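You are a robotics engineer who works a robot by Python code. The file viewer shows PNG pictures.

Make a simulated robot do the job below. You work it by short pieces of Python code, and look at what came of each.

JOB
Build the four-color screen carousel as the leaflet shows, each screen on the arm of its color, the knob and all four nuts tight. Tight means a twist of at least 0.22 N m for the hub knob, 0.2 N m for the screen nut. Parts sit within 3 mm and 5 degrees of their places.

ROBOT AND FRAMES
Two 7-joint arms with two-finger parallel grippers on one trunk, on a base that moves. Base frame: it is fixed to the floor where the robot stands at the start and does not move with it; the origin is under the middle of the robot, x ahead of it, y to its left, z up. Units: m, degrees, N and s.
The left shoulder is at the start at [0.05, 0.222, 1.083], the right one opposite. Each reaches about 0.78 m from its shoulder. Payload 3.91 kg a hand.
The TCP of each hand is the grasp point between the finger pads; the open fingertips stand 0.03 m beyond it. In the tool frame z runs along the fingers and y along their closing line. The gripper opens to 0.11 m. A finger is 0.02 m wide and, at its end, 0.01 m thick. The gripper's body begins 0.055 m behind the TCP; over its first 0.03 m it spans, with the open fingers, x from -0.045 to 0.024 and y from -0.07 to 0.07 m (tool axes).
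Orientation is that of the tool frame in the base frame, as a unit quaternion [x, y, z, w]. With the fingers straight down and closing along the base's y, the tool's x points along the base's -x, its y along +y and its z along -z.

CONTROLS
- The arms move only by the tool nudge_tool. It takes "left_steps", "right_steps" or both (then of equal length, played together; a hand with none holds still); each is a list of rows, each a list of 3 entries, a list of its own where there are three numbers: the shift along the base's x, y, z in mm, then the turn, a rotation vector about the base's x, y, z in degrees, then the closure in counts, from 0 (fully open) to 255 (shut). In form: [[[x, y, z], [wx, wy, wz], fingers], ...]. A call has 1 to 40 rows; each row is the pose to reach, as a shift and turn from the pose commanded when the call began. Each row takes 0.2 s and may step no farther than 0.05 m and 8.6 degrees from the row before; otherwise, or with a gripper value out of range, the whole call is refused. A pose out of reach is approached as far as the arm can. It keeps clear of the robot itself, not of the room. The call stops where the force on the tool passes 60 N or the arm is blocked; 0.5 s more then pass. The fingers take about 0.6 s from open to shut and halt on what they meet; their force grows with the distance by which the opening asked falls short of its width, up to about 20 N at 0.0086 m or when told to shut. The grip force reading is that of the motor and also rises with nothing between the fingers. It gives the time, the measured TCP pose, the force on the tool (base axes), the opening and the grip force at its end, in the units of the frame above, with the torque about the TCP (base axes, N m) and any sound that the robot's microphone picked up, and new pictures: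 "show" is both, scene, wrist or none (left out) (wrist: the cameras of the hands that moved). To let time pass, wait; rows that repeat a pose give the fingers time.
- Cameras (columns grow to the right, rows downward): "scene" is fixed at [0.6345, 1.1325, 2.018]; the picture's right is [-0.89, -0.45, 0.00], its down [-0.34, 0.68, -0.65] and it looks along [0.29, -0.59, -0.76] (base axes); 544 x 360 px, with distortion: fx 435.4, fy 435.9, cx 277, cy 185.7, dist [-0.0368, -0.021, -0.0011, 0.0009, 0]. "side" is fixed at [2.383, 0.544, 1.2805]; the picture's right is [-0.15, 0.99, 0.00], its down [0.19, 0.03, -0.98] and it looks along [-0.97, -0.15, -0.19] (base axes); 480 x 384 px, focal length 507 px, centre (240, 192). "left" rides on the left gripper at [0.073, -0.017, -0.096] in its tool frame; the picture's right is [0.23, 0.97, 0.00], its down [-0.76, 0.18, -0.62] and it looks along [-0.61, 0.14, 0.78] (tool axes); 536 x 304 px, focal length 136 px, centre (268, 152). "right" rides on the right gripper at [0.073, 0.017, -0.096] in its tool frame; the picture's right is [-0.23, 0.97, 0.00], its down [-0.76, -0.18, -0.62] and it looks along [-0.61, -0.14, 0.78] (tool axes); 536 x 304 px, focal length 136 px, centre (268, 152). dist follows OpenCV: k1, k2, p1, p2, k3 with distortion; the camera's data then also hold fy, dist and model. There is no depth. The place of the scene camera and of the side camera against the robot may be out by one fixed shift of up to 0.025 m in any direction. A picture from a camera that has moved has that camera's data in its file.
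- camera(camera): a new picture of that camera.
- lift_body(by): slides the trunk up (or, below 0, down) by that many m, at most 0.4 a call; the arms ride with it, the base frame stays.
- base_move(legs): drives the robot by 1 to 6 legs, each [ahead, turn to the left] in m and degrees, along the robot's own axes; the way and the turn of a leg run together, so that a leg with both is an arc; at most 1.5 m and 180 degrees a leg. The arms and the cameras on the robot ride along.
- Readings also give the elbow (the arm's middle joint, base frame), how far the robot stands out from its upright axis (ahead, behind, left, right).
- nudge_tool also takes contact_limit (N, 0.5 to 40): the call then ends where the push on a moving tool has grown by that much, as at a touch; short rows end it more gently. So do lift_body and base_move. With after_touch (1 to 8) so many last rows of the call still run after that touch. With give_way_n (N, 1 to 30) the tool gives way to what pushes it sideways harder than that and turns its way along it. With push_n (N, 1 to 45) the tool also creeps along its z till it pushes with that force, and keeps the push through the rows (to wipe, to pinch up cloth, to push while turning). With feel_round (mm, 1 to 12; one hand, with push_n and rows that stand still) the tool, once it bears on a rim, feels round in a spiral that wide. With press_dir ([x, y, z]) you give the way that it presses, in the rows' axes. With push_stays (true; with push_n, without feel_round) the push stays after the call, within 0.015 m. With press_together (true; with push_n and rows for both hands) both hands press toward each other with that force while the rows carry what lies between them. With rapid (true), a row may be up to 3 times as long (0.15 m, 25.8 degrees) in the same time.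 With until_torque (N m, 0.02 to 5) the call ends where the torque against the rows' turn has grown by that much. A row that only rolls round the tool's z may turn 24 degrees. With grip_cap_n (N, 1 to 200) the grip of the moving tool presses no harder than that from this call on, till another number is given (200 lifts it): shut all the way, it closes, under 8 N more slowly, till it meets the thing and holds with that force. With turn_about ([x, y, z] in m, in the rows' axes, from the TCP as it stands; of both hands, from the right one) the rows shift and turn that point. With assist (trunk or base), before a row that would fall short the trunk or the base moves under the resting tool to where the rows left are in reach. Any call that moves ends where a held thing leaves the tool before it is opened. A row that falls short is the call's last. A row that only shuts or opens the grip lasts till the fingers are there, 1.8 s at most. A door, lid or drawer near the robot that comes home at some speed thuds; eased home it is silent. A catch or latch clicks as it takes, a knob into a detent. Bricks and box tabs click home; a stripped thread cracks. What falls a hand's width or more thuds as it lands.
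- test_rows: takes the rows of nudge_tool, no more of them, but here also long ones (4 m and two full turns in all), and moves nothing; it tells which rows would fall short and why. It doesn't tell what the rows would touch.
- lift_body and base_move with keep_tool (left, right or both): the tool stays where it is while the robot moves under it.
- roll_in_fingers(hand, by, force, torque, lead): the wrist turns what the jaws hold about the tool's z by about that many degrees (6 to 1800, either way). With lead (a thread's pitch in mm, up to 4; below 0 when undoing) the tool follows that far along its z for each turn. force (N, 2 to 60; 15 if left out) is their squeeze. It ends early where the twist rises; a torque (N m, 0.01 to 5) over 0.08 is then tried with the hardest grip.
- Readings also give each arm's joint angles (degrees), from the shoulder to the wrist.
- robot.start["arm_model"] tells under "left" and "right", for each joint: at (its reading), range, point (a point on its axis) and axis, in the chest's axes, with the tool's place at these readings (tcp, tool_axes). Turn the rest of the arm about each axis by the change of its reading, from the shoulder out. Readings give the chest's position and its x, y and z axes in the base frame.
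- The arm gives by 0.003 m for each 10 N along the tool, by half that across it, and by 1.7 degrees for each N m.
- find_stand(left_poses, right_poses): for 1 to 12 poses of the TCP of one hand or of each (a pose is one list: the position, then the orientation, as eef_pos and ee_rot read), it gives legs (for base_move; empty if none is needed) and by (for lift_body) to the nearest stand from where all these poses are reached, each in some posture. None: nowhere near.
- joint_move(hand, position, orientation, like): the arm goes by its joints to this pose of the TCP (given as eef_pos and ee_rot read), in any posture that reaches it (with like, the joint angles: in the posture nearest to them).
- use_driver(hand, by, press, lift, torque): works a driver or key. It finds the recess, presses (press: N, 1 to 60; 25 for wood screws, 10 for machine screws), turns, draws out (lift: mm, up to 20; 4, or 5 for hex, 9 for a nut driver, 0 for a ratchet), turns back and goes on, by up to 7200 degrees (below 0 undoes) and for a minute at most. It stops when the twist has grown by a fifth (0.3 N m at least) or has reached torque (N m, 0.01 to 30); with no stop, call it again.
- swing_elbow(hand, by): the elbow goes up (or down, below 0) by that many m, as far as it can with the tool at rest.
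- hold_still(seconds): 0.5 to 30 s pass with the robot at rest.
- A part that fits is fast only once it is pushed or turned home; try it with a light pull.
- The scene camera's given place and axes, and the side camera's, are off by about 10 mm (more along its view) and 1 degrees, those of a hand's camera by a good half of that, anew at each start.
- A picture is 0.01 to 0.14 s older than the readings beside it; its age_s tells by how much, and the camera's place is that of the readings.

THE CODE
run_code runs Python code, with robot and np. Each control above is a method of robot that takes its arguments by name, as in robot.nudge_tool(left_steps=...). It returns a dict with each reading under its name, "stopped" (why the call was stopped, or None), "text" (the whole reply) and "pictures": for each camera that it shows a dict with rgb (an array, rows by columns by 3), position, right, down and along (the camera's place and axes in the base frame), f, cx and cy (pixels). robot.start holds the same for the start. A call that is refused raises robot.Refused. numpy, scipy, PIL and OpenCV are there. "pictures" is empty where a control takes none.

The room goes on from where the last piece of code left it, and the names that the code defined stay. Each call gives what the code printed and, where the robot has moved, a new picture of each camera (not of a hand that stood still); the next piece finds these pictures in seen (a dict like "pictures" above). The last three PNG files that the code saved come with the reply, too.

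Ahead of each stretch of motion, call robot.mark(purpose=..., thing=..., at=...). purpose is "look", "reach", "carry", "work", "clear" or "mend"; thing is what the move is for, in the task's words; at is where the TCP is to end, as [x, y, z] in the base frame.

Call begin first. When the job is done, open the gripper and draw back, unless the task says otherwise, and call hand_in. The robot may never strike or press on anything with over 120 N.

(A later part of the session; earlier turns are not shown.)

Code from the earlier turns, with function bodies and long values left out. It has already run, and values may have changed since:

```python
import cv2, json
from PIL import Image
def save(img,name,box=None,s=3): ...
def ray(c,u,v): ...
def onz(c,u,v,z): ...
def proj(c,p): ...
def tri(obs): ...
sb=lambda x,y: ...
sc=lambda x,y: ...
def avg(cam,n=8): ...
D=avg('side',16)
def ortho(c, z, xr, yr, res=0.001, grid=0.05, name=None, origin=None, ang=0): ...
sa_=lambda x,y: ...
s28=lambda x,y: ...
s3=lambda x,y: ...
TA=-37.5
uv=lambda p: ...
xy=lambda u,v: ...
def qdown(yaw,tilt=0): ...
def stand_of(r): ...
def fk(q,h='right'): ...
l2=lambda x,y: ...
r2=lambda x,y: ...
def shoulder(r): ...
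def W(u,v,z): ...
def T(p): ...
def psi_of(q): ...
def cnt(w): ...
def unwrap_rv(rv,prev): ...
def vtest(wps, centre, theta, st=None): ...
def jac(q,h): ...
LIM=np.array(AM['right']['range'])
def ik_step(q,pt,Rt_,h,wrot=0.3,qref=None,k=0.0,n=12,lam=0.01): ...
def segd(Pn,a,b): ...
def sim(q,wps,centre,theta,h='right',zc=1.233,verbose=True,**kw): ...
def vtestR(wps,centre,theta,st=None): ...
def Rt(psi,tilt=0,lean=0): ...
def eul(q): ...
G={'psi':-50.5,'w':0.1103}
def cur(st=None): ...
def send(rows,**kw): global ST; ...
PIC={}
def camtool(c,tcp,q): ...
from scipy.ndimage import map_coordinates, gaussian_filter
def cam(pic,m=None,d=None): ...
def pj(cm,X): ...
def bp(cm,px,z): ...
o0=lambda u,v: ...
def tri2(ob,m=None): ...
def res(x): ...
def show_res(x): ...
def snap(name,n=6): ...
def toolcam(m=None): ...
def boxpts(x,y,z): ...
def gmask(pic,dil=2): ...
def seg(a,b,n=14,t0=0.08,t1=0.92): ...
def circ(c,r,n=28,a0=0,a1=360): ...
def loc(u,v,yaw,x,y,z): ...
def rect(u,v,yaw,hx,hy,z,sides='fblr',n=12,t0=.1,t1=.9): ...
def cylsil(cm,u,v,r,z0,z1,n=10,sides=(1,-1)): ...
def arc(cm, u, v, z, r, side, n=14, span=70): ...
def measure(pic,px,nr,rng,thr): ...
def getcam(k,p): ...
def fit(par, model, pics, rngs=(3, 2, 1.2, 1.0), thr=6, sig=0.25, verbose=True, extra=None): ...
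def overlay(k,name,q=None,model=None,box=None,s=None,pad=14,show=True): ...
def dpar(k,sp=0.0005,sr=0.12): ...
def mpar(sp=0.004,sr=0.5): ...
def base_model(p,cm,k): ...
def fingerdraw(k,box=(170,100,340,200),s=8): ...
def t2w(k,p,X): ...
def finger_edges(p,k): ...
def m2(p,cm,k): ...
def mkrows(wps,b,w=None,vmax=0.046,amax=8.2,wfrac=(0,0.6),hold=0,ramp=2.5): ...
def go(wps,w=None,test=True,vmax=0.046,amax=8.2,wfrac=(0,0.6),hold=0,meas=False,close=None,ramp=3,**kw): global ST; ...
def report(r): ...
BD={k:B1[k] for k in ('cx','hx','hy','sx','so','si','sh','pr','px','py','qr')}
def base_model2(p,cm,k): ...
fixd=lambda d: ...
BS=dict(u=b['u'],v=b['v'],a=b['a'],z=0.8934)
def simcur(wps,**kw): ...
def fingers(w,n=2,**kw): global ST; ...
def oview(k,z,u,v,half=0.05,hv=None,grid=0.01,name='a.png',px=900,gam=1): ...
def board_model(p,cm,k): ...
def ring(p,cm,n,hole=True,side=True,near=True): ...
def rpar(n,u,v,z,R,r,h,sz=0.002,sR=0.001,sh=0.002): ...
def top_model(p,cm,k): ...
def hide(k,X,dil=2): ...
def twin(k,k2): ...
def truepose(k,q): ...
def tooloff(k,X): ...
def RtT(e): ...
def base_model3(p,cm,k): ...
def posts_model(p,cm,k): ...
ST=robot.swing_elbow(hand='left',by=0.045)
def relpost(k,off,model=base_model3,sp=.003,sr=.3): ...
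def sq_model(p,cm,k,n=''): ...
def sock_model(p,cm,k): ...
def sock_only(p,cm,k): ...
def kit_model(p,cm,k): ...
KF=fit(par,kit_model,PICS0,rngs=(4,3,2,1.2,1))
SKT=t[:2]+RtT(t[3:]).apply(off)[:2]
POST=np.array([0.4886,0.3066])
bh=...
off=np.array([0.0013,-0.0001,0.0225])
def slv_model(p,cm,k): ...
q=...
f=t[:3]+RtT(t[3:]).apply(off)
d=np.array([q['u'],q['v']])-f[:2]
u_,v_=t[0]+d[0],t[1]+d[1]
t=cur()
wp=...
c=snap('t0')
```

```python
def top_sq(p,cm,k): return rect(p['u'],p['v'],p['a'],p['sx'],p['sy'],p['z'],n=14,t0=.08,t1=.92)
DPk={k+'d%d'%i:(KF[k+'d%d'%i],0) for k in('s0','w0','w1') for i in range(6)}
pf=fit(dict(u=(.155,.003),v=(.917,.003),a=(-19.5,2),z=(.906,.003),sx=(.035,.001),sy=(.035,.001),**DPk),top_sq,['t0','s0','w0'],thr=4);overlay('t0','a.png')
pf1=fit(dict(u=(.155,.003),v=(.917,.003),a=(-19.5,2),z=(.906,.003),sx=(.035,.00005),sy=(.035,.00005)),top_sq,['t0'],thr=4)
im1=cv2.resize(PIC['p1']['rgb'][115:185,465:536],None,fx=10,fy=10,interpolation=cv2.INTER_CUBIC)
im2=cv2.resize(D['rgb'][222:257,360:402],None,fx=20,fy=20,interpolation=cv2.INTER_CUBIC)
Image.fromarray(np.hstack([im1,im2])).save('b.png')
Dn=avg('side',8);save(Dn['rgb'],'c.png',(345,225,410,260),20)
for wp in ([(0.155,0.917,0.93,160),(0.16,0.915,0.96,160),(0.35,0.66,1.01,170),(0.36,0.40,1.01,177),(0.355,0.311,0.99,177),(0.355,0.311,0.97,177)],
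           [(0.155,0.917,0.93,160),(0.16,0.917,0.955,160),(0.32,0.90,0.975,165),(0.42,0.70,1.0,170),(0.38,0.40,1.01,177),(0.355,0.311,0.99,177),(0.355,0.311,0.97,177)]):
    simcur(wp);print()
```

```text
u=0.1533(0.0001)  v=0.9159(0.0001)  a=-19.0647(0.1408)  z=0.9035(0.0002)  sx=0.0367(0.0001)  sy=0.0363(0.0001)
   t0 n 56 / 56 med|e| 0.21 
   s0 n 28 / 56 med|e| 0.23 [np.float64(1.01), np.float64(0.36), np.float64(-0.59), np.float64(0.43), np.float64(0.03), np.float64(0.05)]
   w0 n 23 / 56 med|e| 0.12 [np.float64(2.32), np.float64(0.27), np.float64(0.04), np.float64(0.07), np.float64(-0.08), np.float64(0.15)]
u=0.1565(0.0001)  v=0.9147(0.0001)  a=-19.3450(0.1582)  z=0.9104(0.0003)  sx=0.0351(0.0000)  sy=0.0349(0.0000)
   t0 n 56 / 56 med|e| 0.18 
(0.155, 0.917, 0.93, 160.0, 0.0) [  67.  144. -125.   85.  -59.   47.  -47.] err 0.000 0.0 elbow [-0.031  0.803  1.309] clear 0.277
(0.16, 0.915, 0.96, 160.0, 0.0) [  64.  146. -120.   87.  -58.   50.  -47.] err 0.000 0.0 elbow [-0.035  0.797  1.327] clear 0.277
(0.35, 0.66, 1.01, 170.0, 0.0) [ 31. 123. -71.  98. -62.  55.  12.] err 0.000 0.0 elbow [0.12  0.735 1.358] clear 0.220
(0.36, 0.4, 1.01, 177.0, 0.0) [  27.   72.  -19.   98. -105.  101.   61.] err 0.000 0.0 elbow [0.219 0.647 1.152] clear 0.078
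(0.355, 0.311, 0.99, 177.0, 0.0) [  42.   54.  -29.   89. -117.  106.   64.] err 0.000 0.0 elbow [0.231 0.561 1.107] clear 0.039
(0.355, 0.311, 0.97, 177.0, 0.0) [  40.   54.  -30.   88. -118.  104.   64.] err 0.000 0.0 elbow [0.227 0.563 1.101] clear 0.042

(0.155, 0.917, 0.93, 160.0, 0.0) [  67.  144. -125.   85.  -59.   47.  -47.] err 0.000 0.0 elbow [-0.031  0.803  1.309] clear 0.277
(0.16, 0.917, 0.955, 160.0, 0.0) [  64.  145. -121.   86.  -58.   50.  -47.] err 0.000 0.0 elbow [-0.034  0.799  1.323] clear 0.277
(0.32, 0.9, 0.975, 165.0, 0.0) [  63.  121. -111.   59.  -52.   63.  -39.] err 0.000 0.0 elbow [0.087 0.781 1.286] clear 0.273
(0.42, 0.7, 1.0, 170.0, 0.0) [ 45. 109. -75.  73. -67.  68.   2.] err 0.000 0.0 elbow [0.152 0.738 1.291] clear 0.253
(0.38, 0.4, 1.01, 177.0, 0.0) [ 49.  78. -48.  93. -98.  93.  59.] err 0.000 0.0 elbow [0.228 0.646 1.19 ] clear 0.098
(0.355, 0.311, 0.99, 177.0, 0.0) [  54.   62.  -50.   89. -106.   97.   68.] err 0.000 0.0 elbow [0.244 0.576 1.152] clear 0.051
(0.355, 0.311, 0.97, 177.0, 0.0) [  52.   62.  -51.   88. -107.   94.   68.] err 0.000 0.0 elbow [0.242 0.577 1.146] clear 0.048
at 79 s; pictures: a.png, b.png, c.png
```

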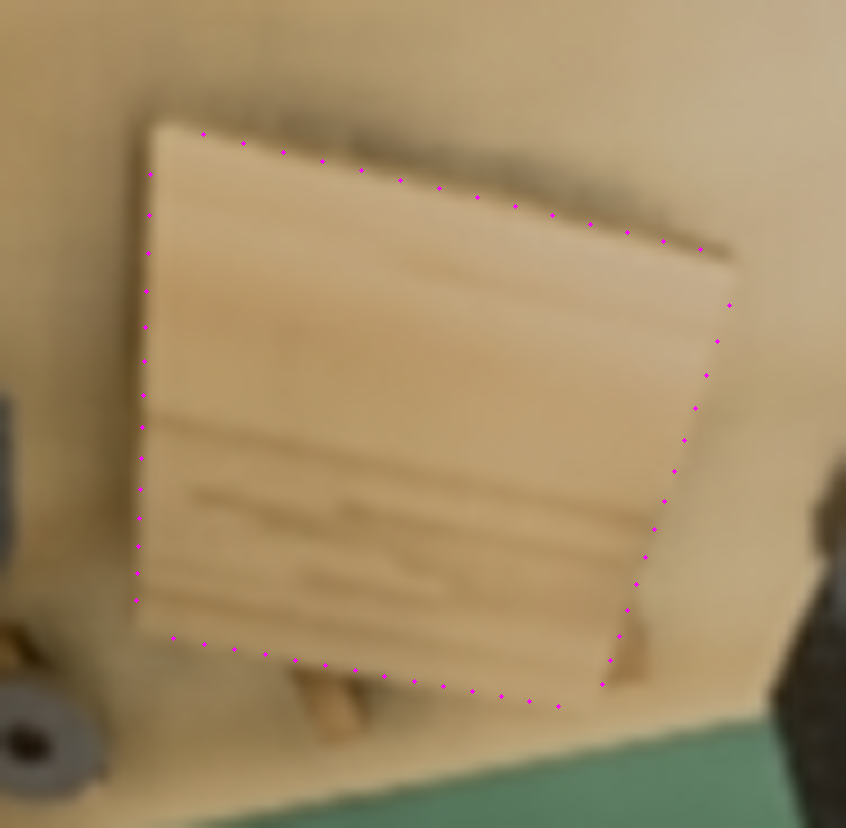

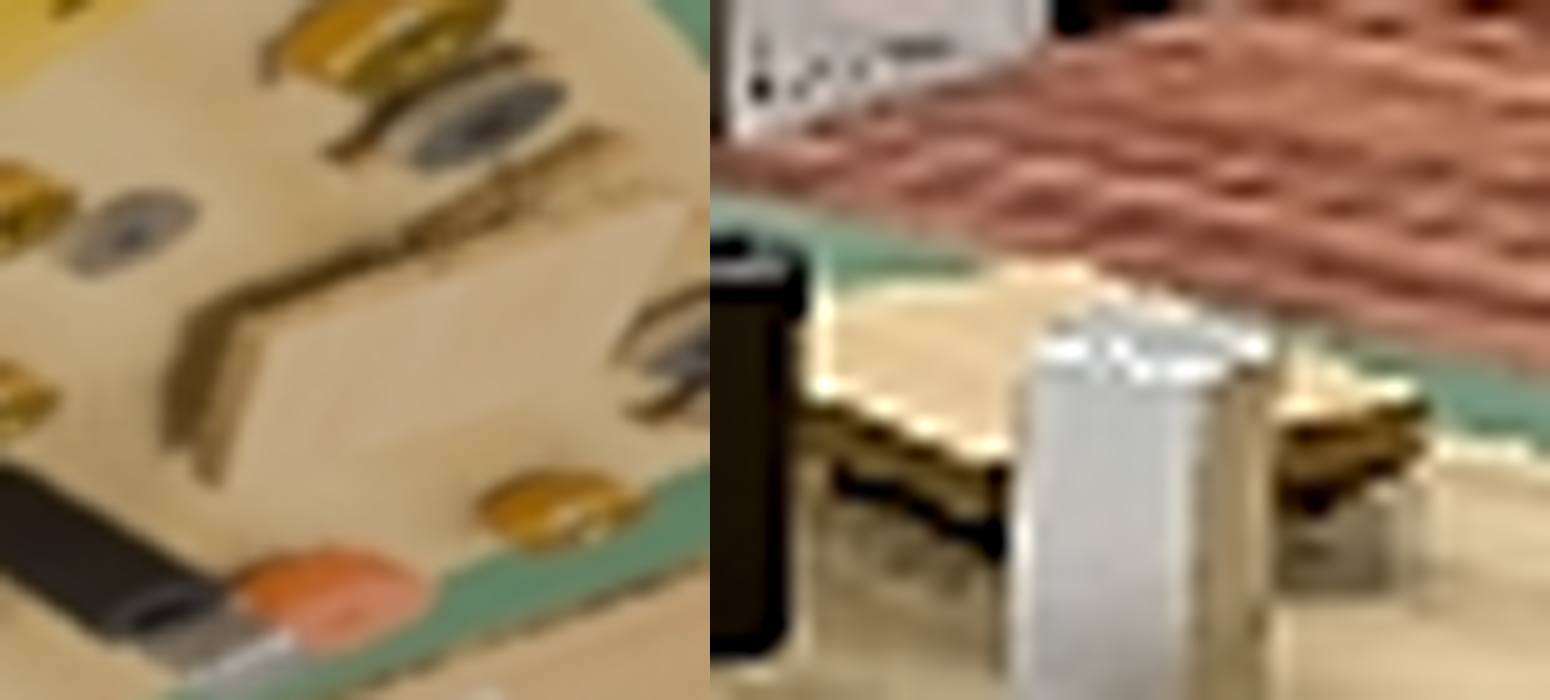

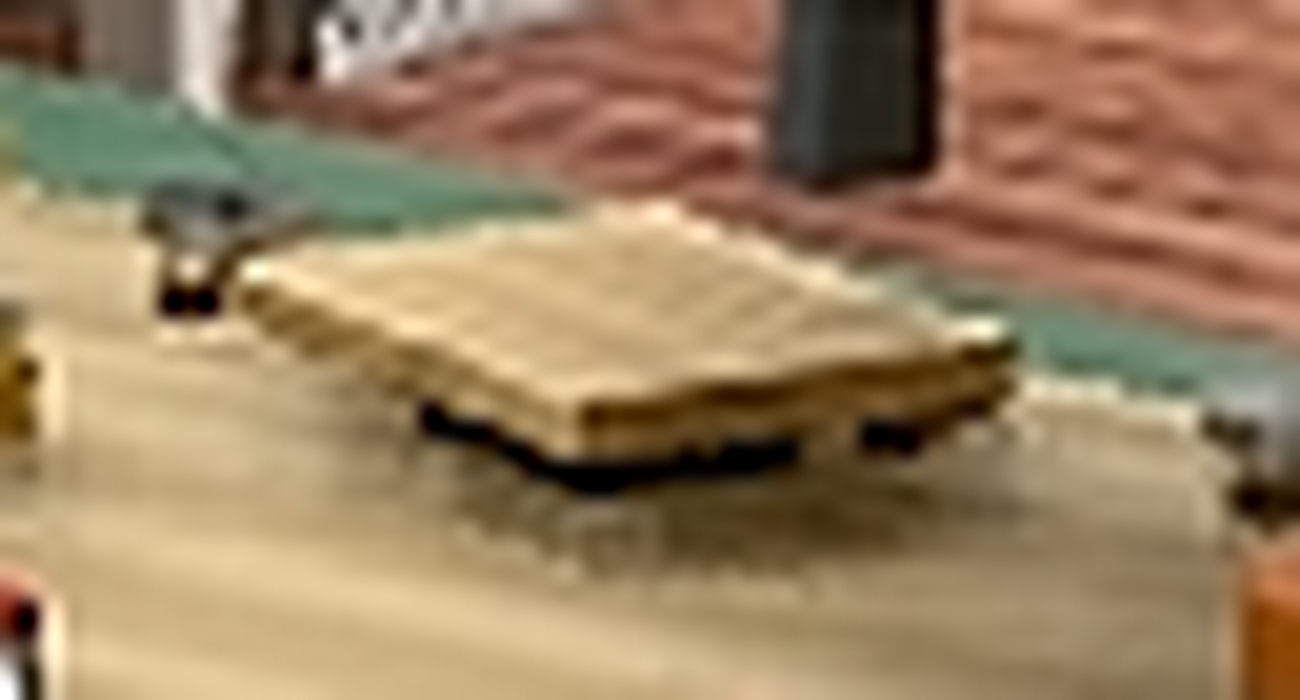

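```python
def simq(q,wps,verbose=True,theta=None):
    x,y,h=ST['robot x, y, heading'];cp=T(ST['chest position'])
    return sim(np.array(q),[tuple(np.round(np.r_[w_,np.zeros(5)][:5],3).tolist()) for w_ in wps],tuple(cp[:2]),h-TA if theta is None else theta,'left',cp[2],verbose)
def simswing(q,by):
    q=np.array(q,float);p,R,pts,_=fk(q,'left');z0=pts[3][2]
    for i in range(400):
        _,_,pts,J=jac(q,'left');n=np.linalg.svd(J)[2][-1];dz=fk(q+n*.5,'left')[2][3][2]-pts[3][2]
        if (pts[3][2]-z0)*np.sign(by)>=abs(by): break
        q2=q+n*np.sign(dz*by)*1.0
        if (q2>LIM[:,1]).any() or (q2<LIM[:,0]).any(): print('limit');break
        q=ik_step(q2,p,R,'left')[0]
    print('swing',q.round(0),round(fk(q,'left')[2][3][2]-z0,3));return q
q=simq(ST['left_joint angles'],[(0.154,0.916,0.926,161),(0.16,0.915,0.955,161),(0.30,0.84,0.99,167)])
for by in (-0.2,-0.24):
    q1=simswing(q,by)
    q1=simq(q1,[(0.37,0.6,1.01,172),(0.36,0.40,1.01,177),(0.355,0.311,0.97,177),(0.36,0.35,1.01,177),(0.37,0.6,1.01,172),(0.2,0.78,0.96,180),(0.2,0.777,0.92,180),(0.21,0.77,0.95,180),(0.39,0.6,1.01,180),(0.488,0.366,1.02,180),(0.488,0.366,0.99,180),(0.39,0.6,1.01,180),(0.135,0.79,0.95,180),(0.135,0.79,0.92,180),(0.16,0.78,0.95,180),(0.39,0.6,1.01,180),(0.43,0.31,1.0,180)]);print()
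```

```text
(0.154, 0.916, 0.926, 161.0, 0.0) [  68.  144. -126.   85.  -59.   46.  -46.] err 0.000 0.0 elbow [-0.03   0.803  1.308] clear 0.277
(0.16, 0.915, 0.955, 161.0, 0.0) [  64.  145. -121.   87.  -58.   49.  -46.] err 0.000 0.0 elbow [-0.033  0.798  1.325] clear 0.277
(0.3, 0.84, 0.99, 167.0, 0.0) [  52.  129. -102.   81.  -55.   56.  -24.] err 0.000 0.0 elbow [0.063 0.777 1.333] clear 0.277
swing [ 118.  137.  -95.   81. -113.  101.  -19.] -0.2
(0.37, 0.6, 1.01, 172.0, 0.0) [ 133.  115. -120.   97. -106.  102.   27.] err 0.000 0.0 elbow [0.128 0.749 1.146] clear 0.178
(0.36, 0.4, 1.01, 177.0, 0.0) [ 132.   78. -144.   98.  -84.   76.   63.] err 0.000 0.0 elbow [0.228 0.648 1.268] clear 0.113
(0.355, 0.311, 0.97, 177.0, 0.0) [ 116.   58. -141.   88.  -74.   62.   68.] err 0.000 0.0 elbow [0.254 0.548 1.289] clear 0.113
(0.36, 0.35, 1.01, 177.0, 0.0) [ 126.   66. -143.   93.  -77.   70.   66.] err 0.000 0.0 elbow [0.243 0.597 1.294] clear 0.120
(0.37, 0.6, 1.01, 172.0, 0.0) [ 138.  117. -122.   97. -109.  104.   27.] err 0.000 0.0 elbow [0.129 0.744 1.134] clear 0.114
(0.2, 0.78, 0.96, 180.0, 0.0) [  72.  147. -108.  111.  -85.   58.   10.] err 0.000 0.0 elbow [-0.045  0.805  1.3  ] clear 0.181
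(0.2, 0.777, 0.92, 180.0, 0.0) [  75.  143. -116.  109.  -89.   53.   13.] err 0.000 0.0 elbow [-0.03   0.809  1.282] clear 0.277
(0.21, 0.77, 0.95, 180.0, 0.0) [  72.  144. -109.  111.  -86.   57.   13.] err 0.000 0.0 elbow [-0.031  0.807  1.295] clear 0.277
(0.39, 0.6, 1.01, 180.0, 0.0) [ 70. 107. -82.  92. -85.  78.  35.] err 0.000 0.0 elbow [0.148 0.748 1.256] clear 0.196
(0.488, 0.366, 1.02, 180.0, 0.0) [ 80.  59. -75.  51. -98.  91.  41.] err 0.000 0.0 elbow [0.259 0.542 1.205] clear 0.086
(0.488, 0.366, 0.99, 180.0, 0.0) [ 76.  58. -75.  50. -97.  88.  41.] err 0.000 0.0 elbow [0.258 0.54  1.194] clear 0.077
(0.39, 0.6, 1.01, 180.0, 0.0) [ 66. 107. -80.  92. -84.  77.  35.] err 0.000 0.0 elbow [0.149 0.747 1.261] clear 0.095
(0.135, 0.79, 0.95, 180.0, 0.0) [  48.  147. -119.  118.  -69.   31.   -0.] err 0.000 0.0 elbow [-0.018  0.77   1.384] clear 0.194
(0.135, 0.79, 0.92, 180.0, 0.0) [  50.  142. -123.  116.  -72.   26.    3.] err 0.000 0.0 elbow [0.004 0.778 1.367] clear 0.277
(0.16, 0.78, 0.95, 180.0, 0.0) [  47.  144. -115.  116.  -69.   32.    3.] err 0.000 0.0 elbow [0.001 0.77  1.381] clear 0.277
(0.39, 0.6, 1.01, 180.0, 0.0) [ 29. 112. -58.  92. -70.  64.  32.] err 0.000 0.0 elbow [0.158 0.724 1.318] clear 0.195
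(0.43, 0.31, 1.0, 180.0, 0.0) [  56.   51.  -38.   67. -119.  103.   53.] err 0.000 0.0 elbow [0.246 0.526 1.136] clear 0.039

swing [ 132.  137.  -93.   81. -126.  110.  -24.] -0.241
(0.37, 0.6, 1.01, 172.0, 0.0) [ 154.  122. -128.   97. -118.  114.   22.] err 0.000 0.0 elbow [0.13  0.721 1.094] clear 0.169
(0.36, 0.4, 1.01, 177.0, 0.0) [ 134.   77. -147.   98.  -83.   75.   63.] err 0.000 0.0 elbow [0.228 0.647 1.272] clear 0.113
(0.355, 0.311, 0.97, 177.0, 0.0) [ 117.   57. -143.   88.  -73.   61.   68.] err 0.000 0.0 elbow [0.253 0.546 1.293] clear 0.114
(0.36, 0.35, 1.01, 177.0, 0.0) [ 127.   66. -145.   93.  -76.   69.   65.] err 0.000 0.0 elbow [0.243 0.595 1.298] clear 0.121
(0.37, 0.6, 1.01, 172.0, 0.0) [ 139.  117. -123.   97. -109.  105.   27.] err 0.000 0.0 elbow [0.129 0.744 1.133] clear 0.114
(0.2, 0.78, 0.96, 180.0, 0.0) [  72.  147. -108.  111.  -85.   58.   10.] err 0.000 0.0 elbow [-0.045  0.805  1.3  ] clear 0.180
(0.2, 0.777, 0.92, 180.0, 0.0) [  75.  143. -116.  109.  -89.   53.   13.] err 0.000 0.0 elbow [-0.03   0.809  1.282] clear 0.277
(0.21, 0.77, 0.95, 180.0, 0.0) [  72.  144. -109.  111.  -86.   57.   13.] err 0.000 0.0 elbow [-0.031  0.807  1.295] clear 0.277
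(0.39, 0.6, 1.01, 180.0, 0.0) [ 70. 107. -82.  92. -85.  78.  35.] err 0.000 0.0 elbow [0.148 0.748 1.256] clear 0.196
(0.488, 0.366, 1.02, 180.0, 0.0) [ 80.  59. -75.  51. -98.  91.  41.] err 0.000 0.0 elbow [0.259 0.542 1.205] clear 0.086
(0.488, 0.366, 0.99, 180.0, 0.0) [ 76.  58. -75.  50. -97.  88.  41.] err 0.000 0.0 elbow [0.258 0.54  1.194] clear 0.077
(0.39, 0.6, 1.01, 180.0, 0.0) [ 66. 107. -80.  92. -84.  77.  35.] err 0.000 0.0 elbow [0.149 0.747 1.261] clear 0.095
(0.135, 0.79, 0.95, 180.0, 0.0) [  48.  147. -119.  118.  -69.   31.   -0.] err 0.000 0.0 elbow [-0.018  0.77   1.384] clear 0.194
(0.135, 0.79, 0.92, 180.0, 0.0) [  50.  142. -123.  116.  -72.   26.    3.] err 0.000 0.0 elbow [0.004 0.778 1.367] clear 0.277
(0.16, 0.78, 0.95, 180.0, 0.0) [  47.  144. -115.  116.  -69.   32.    3.] err 0.000 0.0 elbow [0.001 0.77  1.381] clear 0.277
(0.39, 0.6, 1.01, 180.0, 0.0) [ 29. 112. -58.  92. -70.  64.  32.] err 0.000 0.0 elbow [0.158 0.724 1.318] clear 0.195
(0.43, 0.31, 1.0, 180.0, 0.0) [  56.   51.  -38.   67. -119.  103.   53.] err 0.000 0.0 elbow [0.246 0.526 1.136] clear 0.039
at 79 s; pictures: none, as the robot has not moved
```

```python
pf=fit(dict(u=(.154,.003),v=(.916,.003),a=(-19.2,2),z=(.9045,.0002),sx=(.036,.001),sy=(.036,.001)),top_sq,['t0'],thr=4)
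ps=180+pf['a']
robot.mark(purpose="reach",thing="wooden platen",at=list(W(pf['u'],pf['v'],0.9255)))
r=go([(pf['u'],pf['v'],0.945,ps),(pf['u'],pf['v'],0.9255,ps)],vmax=0.016,meas=True,w=0.085,wfrac=(0,.7),close=0.0)
G['cmd']=cur();t=cur()
c=snap('t1');c['sm']=gaussian_filter(c['rgbf'],(.5,.5,0));c['mask']=gmask(c,0);hw=(ST['left_opening']+.0007)/2
ph=fit(dict(u=(t[0],.003),v=(t[1],.003),a=(t[3]-180,1),z=(.9045,.003),sx=(hw,.0001),sy=(hw,.0001)),top_sq,['t1'],thr=4);overlay('t1','a.png')
off=tooloff('t1',[ph['u'],ph['v'],ph['z']]);print(off*1000)
```

```text
u=0.1536(0.0001)  v=0.9157(0.0001)  a=-19.1683(0.1600)  z=0.9045(0.0002)  sx=0.0367(0.0001)  sy=0.0362(0.0001)
   t0 n 56 / 56 med|e| 0.16 
t 82.1 pose [0.1536 0.9185 0.9258] [160.78  -0.     0.  ] F [-0.   0.7  0.2] M [0.012 0.034 0.04 ] open 0.0712 grip 20.2
   q [62.6, 140.8, -127.7, 85.4, -51.5, 42.0, -49.7] elbow [-0.01   0.802  1.322] chest z 1.2295
   > left_mean force: [0.16, -0.07, 0.26]
   err mm [0.  2.9 0.3] rows 7
u=0.1541(0.0002)  v=0.9184(0.0001)  a=-19.4558(0.1490)  z=0.9065(0.0003)  sx=0.0361(0.0001)  sy=0.0358(0.0001)
   t1 n 36 / 56 med|e| 0.14 
[ 0.5355 -0.0248 19.2735]
at 82 s; pictures: scene, left, side, a.png
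```

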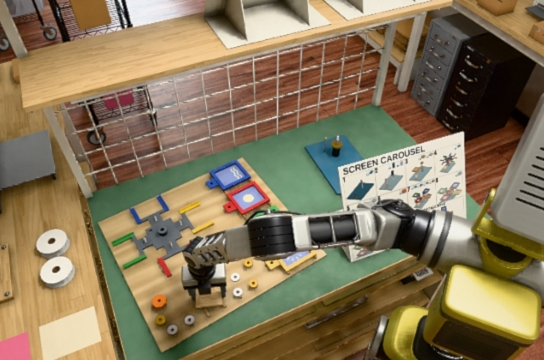

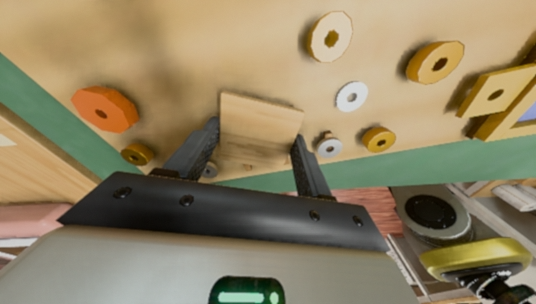

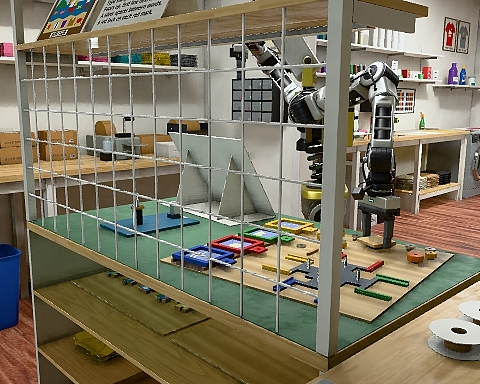

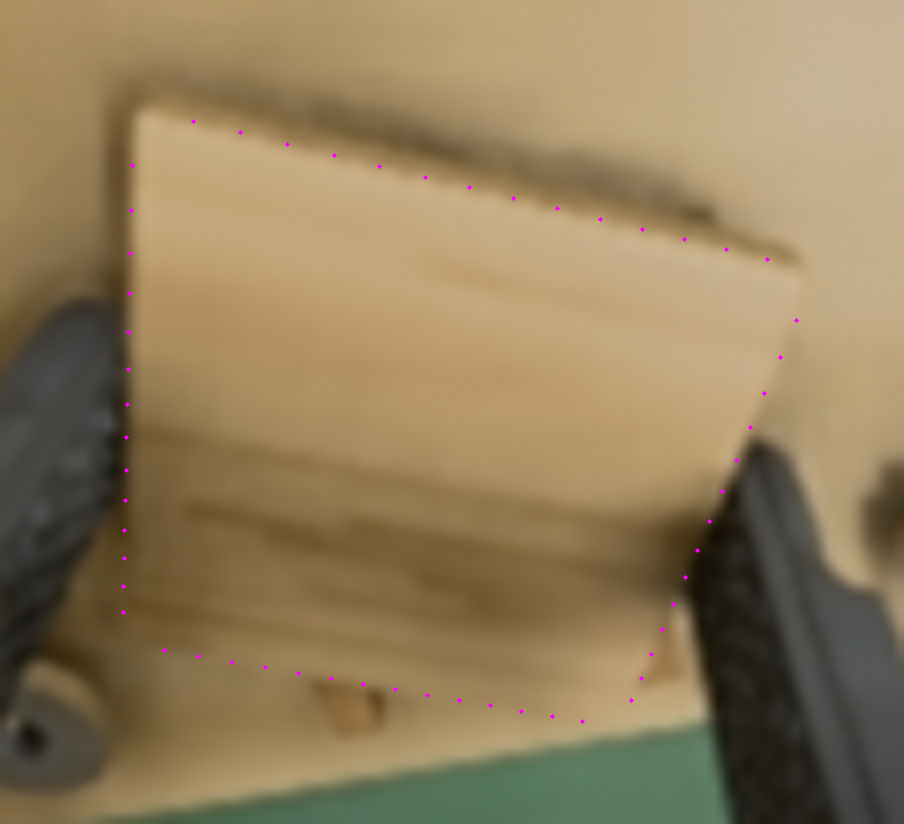

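```python
t=cur()
robot.mark(purpose="carry",thing="wooden platen",at=list(W(*SKT,0.967)))
r=go([(t[0]+.004,t[1]-.002,0.955,t[3]),(0.24,0.85,0.985,164),(0.33,0.76,1.0,168)],ramp=2.5)
rest=[(0.37,0.6,1.01,172),(0.36,0.40,1.005,177),(0.355,0.311,0.988,177),(0.355,0.311,0.967,177)]
for by in (-0.16,-0.19,-0.22):
    simq(simswing(ST['left_joint angles'],by),rest)
```

```text
t 84.1 pose [0.3317 0.7575 1.0009] [167.7    0.35  -0.22] F [0.1 0.3 0.9] M [-0.04  0.02 -0.01] open 0.0712 grip 19.5
   q [32.0, 126.1, -85.7, 90.1, -49.7, 50.1, -11.7] elbow [0.103 0.742 1.366] chest z 1.2317
   err mm [ 1.7 -2.5  0.9] rows 8
swing [ 98. 128. -99.  90. -95.  88.   1.] -0.162
(0.37, 0.6, 1.01, 172.0, 0.0) [ 100.  110. -102.   97.  -94.   88.   30.] err 0.000 0.0 elbow [0.131 0.761 1.213] clear 0.185
(0.36, 0.4, 1.005, 177.0, 0.0) [  99.   82. -107.   97.  -90.   82.   63.] err 0.000 0.0 elbow [0.227 0.653 1.236] clear 0.103
(0.355, 0.311, 0.988, 177.0, 0.0) [  95.   65. -107.   89.  -88.   78.   70.] err 0.000 0.0 elbow [0.254 0.575 1.239] clear 0.095
(0.355, 0.311, 0.967, 177.0, 0.0) [  93.   65. -108.   88.  -88.   75.   70.] err 0.000 0.0 elbow [0.255 0.571 1.233] clear 0.086
swing [ 107.  129. -100.   90. -101.   94.   -0.] -0.19
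(0.37, 0.6, 1.01, 172.0, 0.0) [ 112.  111. -109.   97.  -98.   92.   30.] err 0.000 0.0 elbow [0.13  0.76  1.192] clear 0.183
(0.36, 0.4, 1.005, 177.0, 0.0) [ 110.   81. -119.   97.  -88.   80.   63.] err 0.000 0.0 elbow [0.228 0.652 1.244] clear 0.106
(0.355, 0.311, 0.988, 177.0, 0.0) [ 104.   64. -119.   89.  -83.   74.   70.] err 0.000 0.0 elbow [0.254 0.57  1.257] clear 0.103
(0.355, 0.311, 0.967, 177.0, 0.0) [ 101.   63. -120.   88.  -84.   70.   70.] err 0.000 0.0 elbow [0.256 0.565 1.251] clear 0.096
swing [ 117.  130. -101.   90. -108.  100.   -2.] -0.221
(0.37, 0.6, 1.01, 172.0, 0.0) [ 125.  113. -117.   97. -102.   98.   29.] err 0.000 0.0 elbow [0.129 0.755 1.165] clear 0.181
(0.36, 0.4, 1.005, 177.0, 0.0) [ 123.   79. -134.   97.  -86.   77.   63.] err 0.000 0.0 elbow [0.228 0.649 1.258] clear 0.109
(0.355, 0.311, 0.988, 177.0, 0.0) [ 113.   61. -133.   89.  -78.   68.   69.] err 0.000 0.0 elbow [0.253 0.561 1.281] clear 0.110
(0.355, 0.311, 0.967, 177.0, 0.0) [ 110.   60. -133.   88.  -78.   65.   69.] err 0.000 0.0 elbow [0.255 0.555 1.274] clear 0.106
at 84 s; pictures: scene, left, side
```

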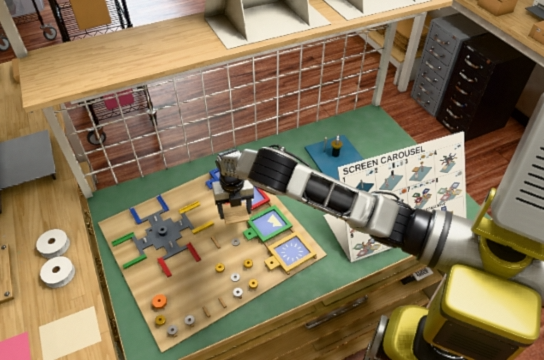

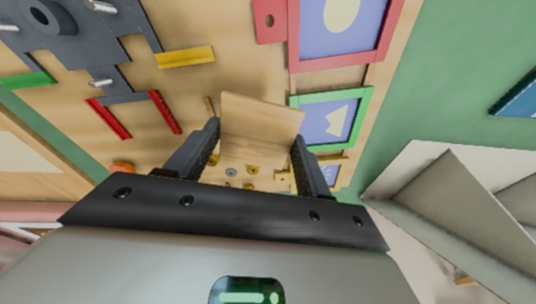

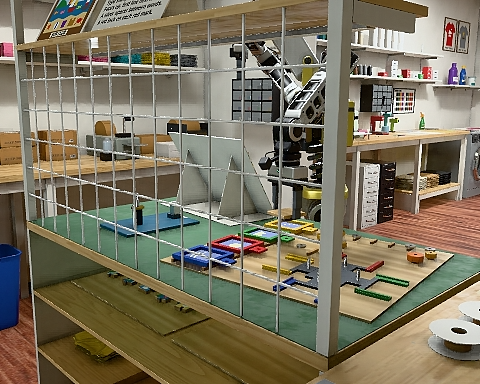

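```python
ST=robot.swing_elbow(hand='left',by=-0.19);report(ST)
c=snap('t2');save(c['rgb'],'b.png',(0,0,400,200),4)
ps=180+BS['a']
wp=[(0.36,0.6,1.01,172),(0.36,0.40,1.003,ps),(SKT[0]-.0005,SKT[1]+.001,0.989,ps)]
qf=simq(ST['left_joint angles'],wp)
assert qf[0]>92
r=go(wp,ramp=4)
c=snap('t3');save(c['rgb'],'a.png',(130,0,400,200),5)
Dn=avg('side',8);save(Dn['rgb'],'c.png',(140,170,210,230),15)
```

```text
t 86.6 pose [0.3315 0.7588 1.0016] [168.21   0.14  -0.31] F [ 0.1  0.2 -0.5] M [ 0.02 -0.01 -0.01] open 0.0712 grip 19.6
   q [107.5, 128.9, -100.3, 89.9, -101.1, 93.7, 0.2] elbow [0.047 0.797 1.178] chest z 1.2314
(0.36, 0.6, 1.01, 172.0, 0.0) [ 112.  113. -109.  100.  -98.   93.   31.] err 0.000 0.0 elbow [0.123 0.765 1.189] clear 0.179
(0.36, 0.4, 1.003, 177.221, 0.0) [ 110.   81. -120.   97.  -88.   80.   64.] err 0.000 0.0 elbow [0.228 0.652 1.244] clear 0.105
(0.355, 0.312, 0.989, 177.221, 0.0) [ 104.   64. -119.   89.  -83.   74.   70.] err 0.000 0.0 elbow [0.254 0.571 1.258] clear 0.103
t 89.4 pose [0.3538 0.3095 0.989 ] [177.51   0.15  -0.07] F [ 0.3  0.3 -0.3] M [-0.016  0.038 -0.03 ] open 0.0712 grip 20.7
   q [104.1, 63.2, -118.9, 88.3, -82.7, 74.2, 70.2] elbow [0.254 0.569 1.252] chest z 1.2297
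   err mm [-0.9 -2.2  0. ] rows 12
at 89 s; pictures: scene, left, side, b.png, a.png, c.png
```

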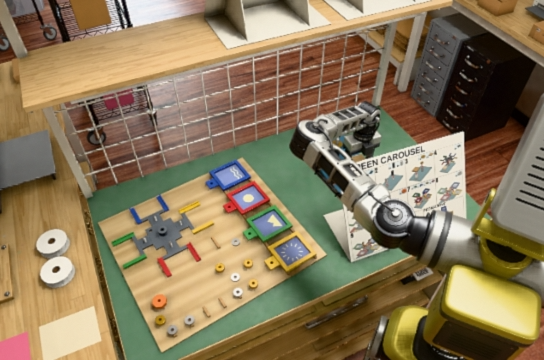

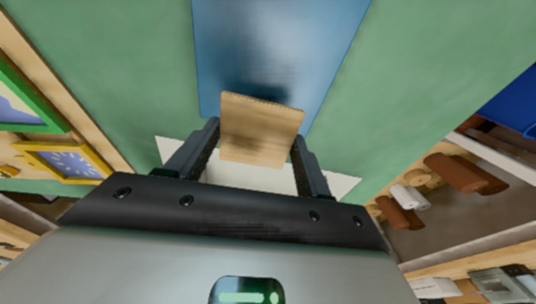

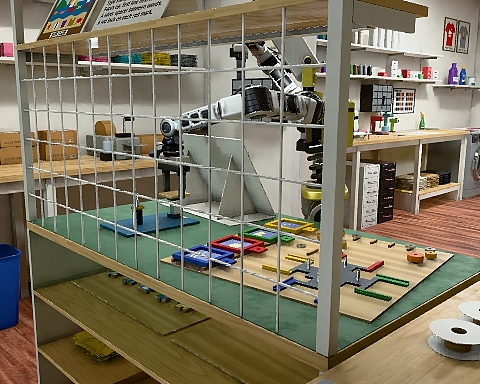

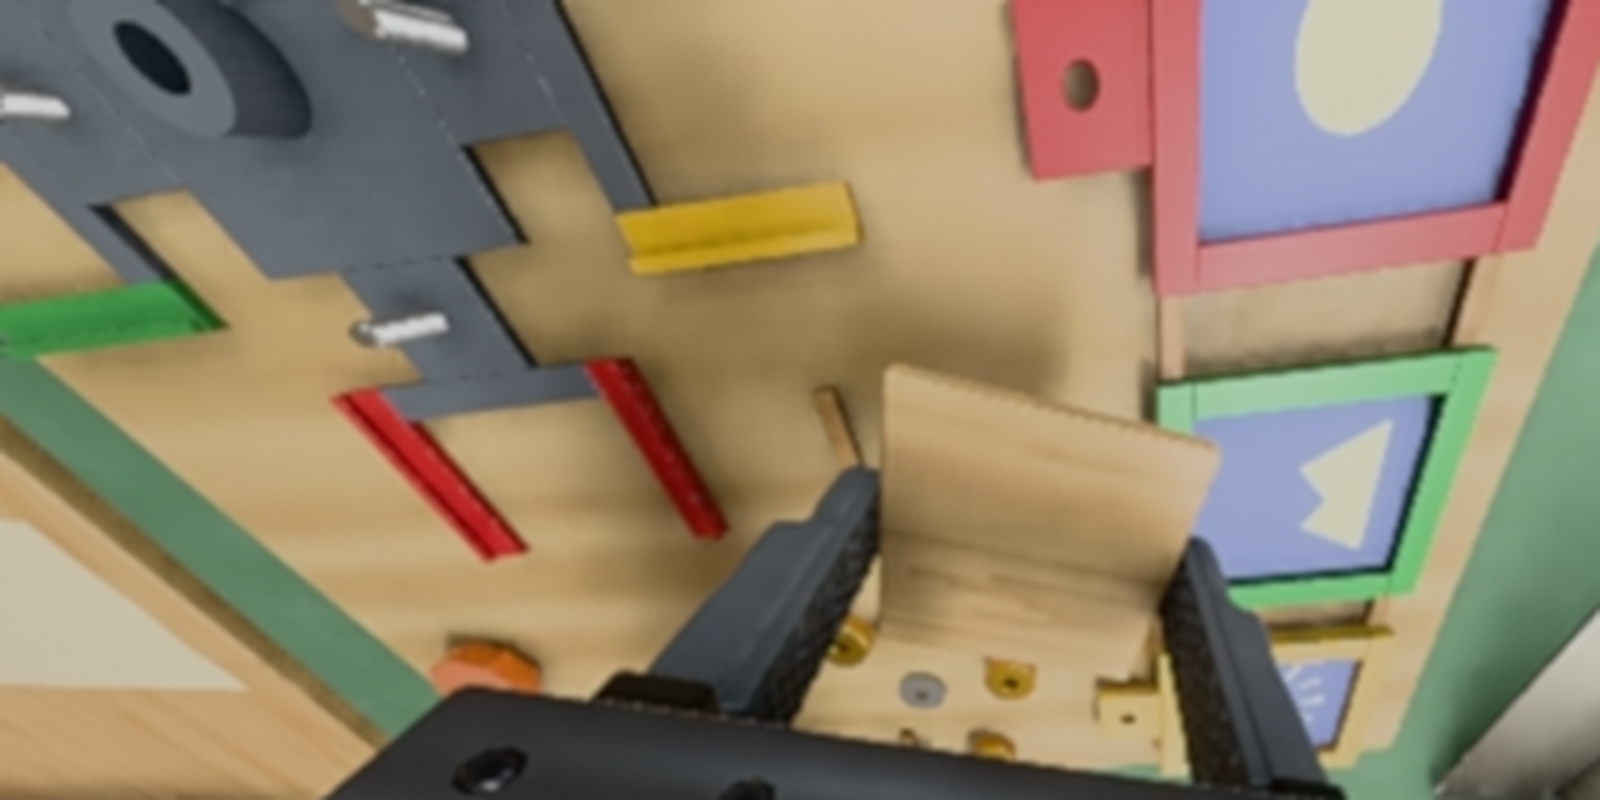

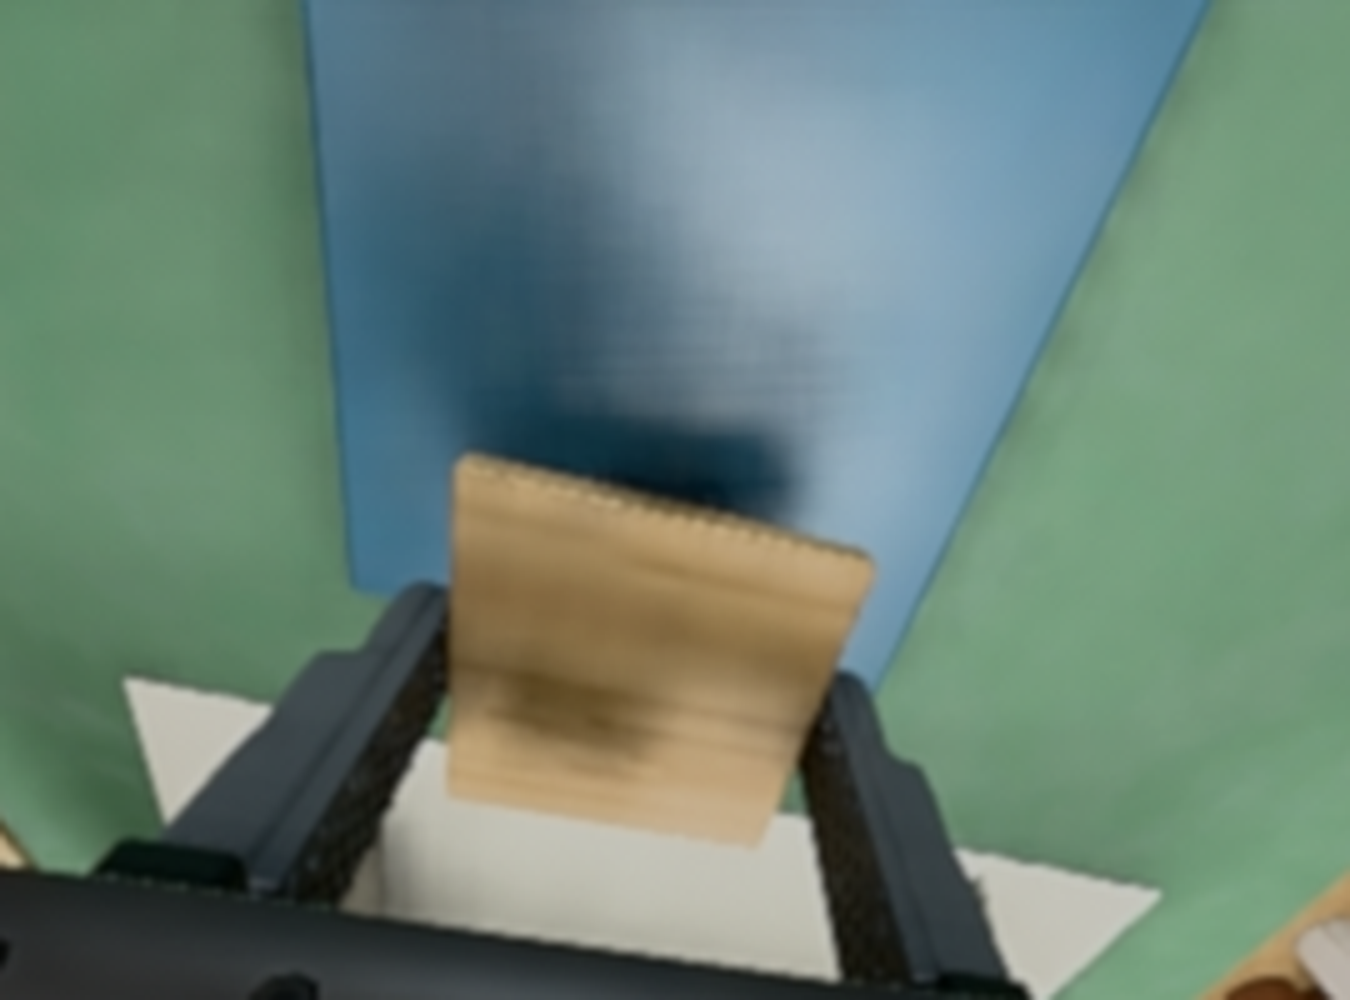

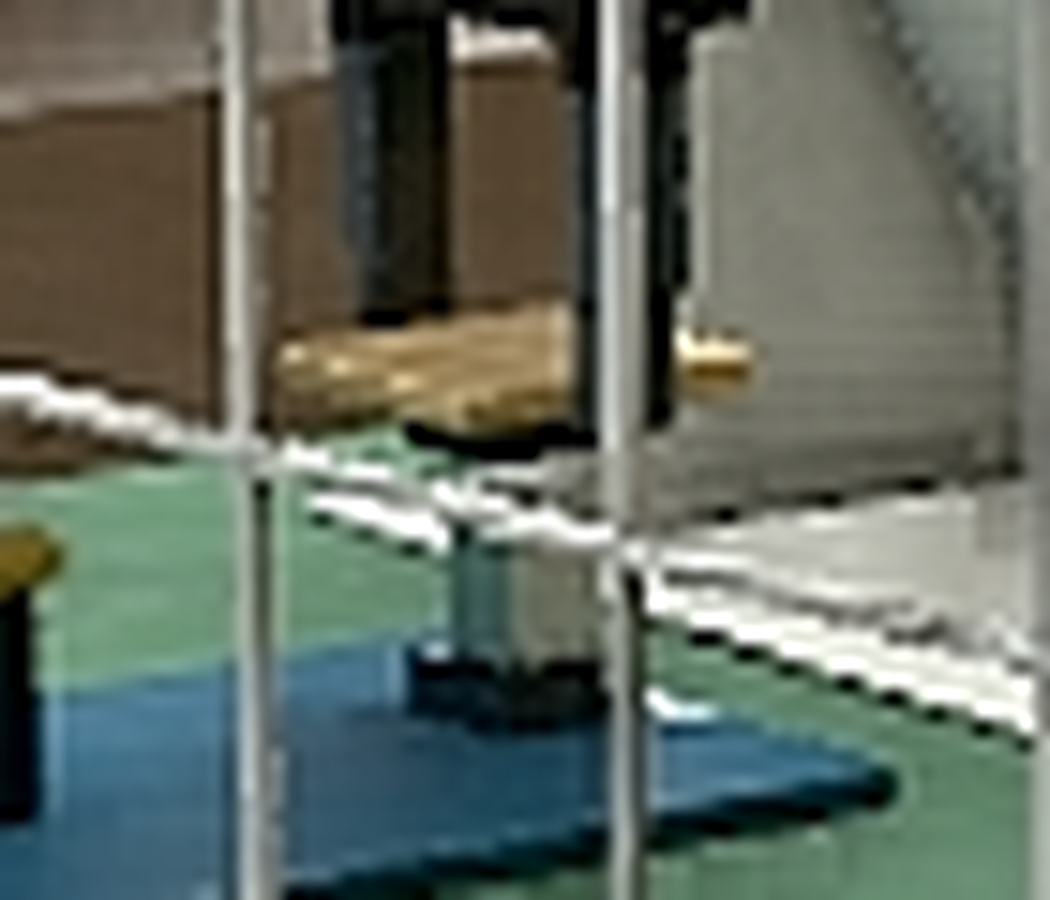

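```python
t=cur();twin('t3','t3h')
ph=fit(dict(u=(t[0],.003),v=(t[1],.003),a=(t[3]-180,1),z=(t[2]-.0193,.001),sx=(.036,.0001),sy=(.036,.0001)),top_sq,['t3h'],thr=4)
off=tooloff('t3h',[ph['u'],ph['v'],ph['z']]);print(off*1000)
hide('t3',t2w('t3',{},boxpts((off[0]-.036,off[0]+.036),(-.036,.036),(off[2],off[2]+.007))),2)
hide('w3',t2w('w3',{},boxpts((-.012,.014),(-.012,.012),(.053,.005))),2)
def reg_model(p,cm,k):
    u,v,a,z=p['u'],p['v'],p['a'],0.8934;c=loc(u,v,a,BD['cx'],0,z);C=lambda x,y:loc(c[0],c[1],a,x,y,z);hx,hy=p['hx'],p['hy']
    E=[seg(C(-hx,-hy),C(-hx,hy),50,.02,.98),seg(C(-hx,hy),C(0.0,hy),30,.03,1),seg(C(-hx,-hy),C(0.0,-hy),30,.03,1)]
    F=lambda x,y:loc(p['fu'],p['fv'],p['fa'],x,y,0.887)
    return E+[seg(F(0,0),F(0,-p['fl']),60,.02,.98),seg(F(0,0),F(-.08,0),10),seg(F(0,-p['fl']),F(-.08,-p['fl']),10)]
q=fit(dict(u=(.4885,0),v=(.306,.003),a=(-2.8,.5),hx=(.1243,.002),hy=(.0825,.002),fu=(.273,.004),fv=(.478,.004),fa=(-4.7,1),fl=(.42,.01),**dpar('t3',.003,.15)),reg_model,['w3','t3'],rngs=(4,3,2,1.2,1))
overlay('t3','a.png');overlay('w3','b.png')
tp_=truepose('t3',q);f=tp_[:3]+RtT(tp_[3:]).apply(off);print(tp_,t,'rel mm',(f[:2]-SKT)*1000)
```

```text
u=0.3544(0.0002)  v=0.3096(0.0001)  a=-2.6920(0.1302)  z=0.9698(0.0003)  sx=0.0361(0.0001)  sy=0.0359(0.0001)
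   t3h n 38 / 56 med|e| 0.10 
[ 0.6647 -0.0525 19.1964]
v=0.3056(0.0001)  a=-2.6588(0.0484)  hx=0.1253(0.0001)  hy=0.0821(0.0000)  fu=0.2752(0.0002)  fv=0.4770(0.0002)  fa=-4.7283(0.0428)  fl=0.4118(0.0004)
   w3 n 115 / 190 med|e| 0.08 
   t3 n 82 / 190 med|e| 0.08 [np.float64(0.08), np.float64(-0.8), np.float64(-0.29), np.float64(0.07), np.float64(0.05), np.float64(-0.1)]
[  0.3539   0.3087   0.9887 177.4192   0.2012  -0.14  ] [  0.3538   0.3095   0.989  177.5143   0.1468  -0.0685] rel mm [-0.6883 -1.9134]
at 89 s; pictures: a.png, b.png
```

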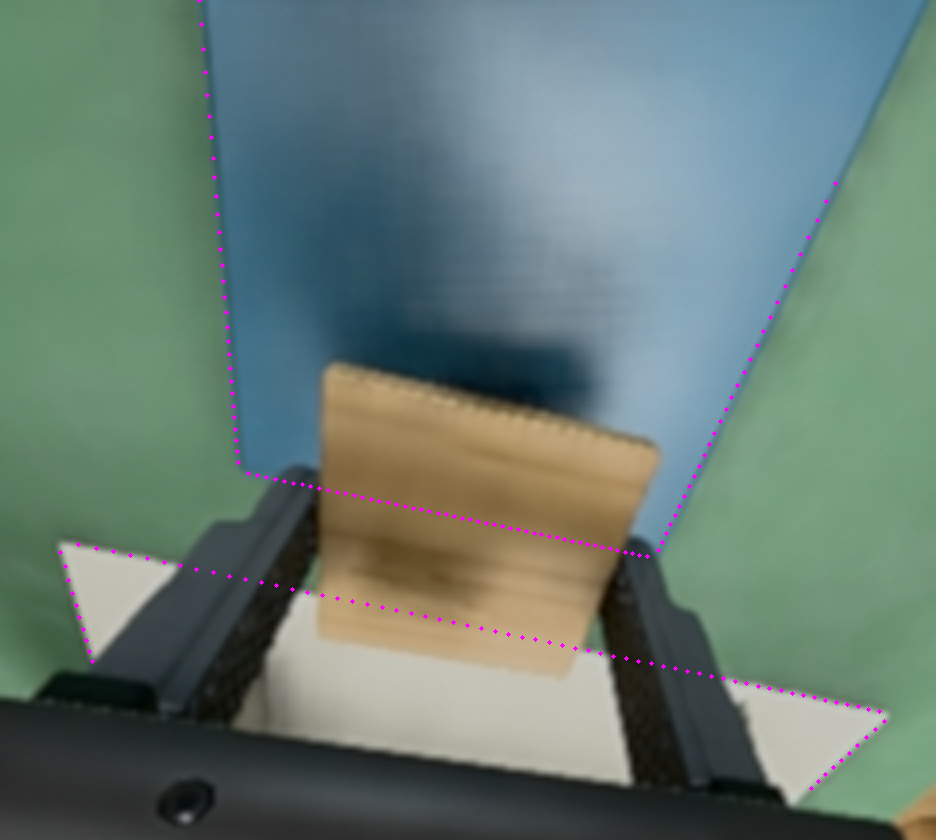

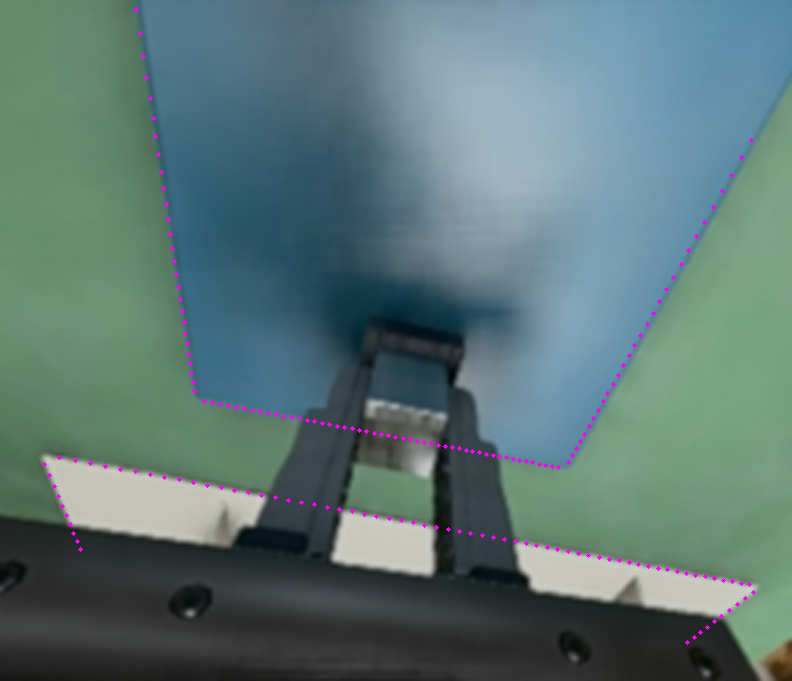

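```python
u_,v_=t[0]+0.0005,t[1]+0.0019
r=go([(u_,v_,0.984,177.3),(u_,v_,0.962,177.3)],vmax=0.004,meas=True,contact_limit=6,ramp=1.5)
c=snap('t4');save(c['rgb'],'a.png',(130,0,400,200),4)
Dn=avg('side',8);save(Dn['rgb'],'c.png',(140,170,210,230),13)
```

```text
t 90.9 pose [0.3544 0.3122 0.9815] [177.15   0.07   0.15] F [-1.2 -0.1 -1.3] M [-0.02  0.01  0.01] open 0.0712 grip 19.9
   q [103.0, 63.6, -119.0, 88.6, -83.5, 72.8, 69.9] elbow [0.253 0.571 1.254] chest z 1.2297
   > stopped in row 5 (left hand): the force on the tool changed by as much as was asked; the commanded pose now lies on the row's line, as far along as the tool got
   err mm [ 0.1  0.7 19.5] rows 8
at 91 s; pictures: scene, left, side, a.png, c.png
```

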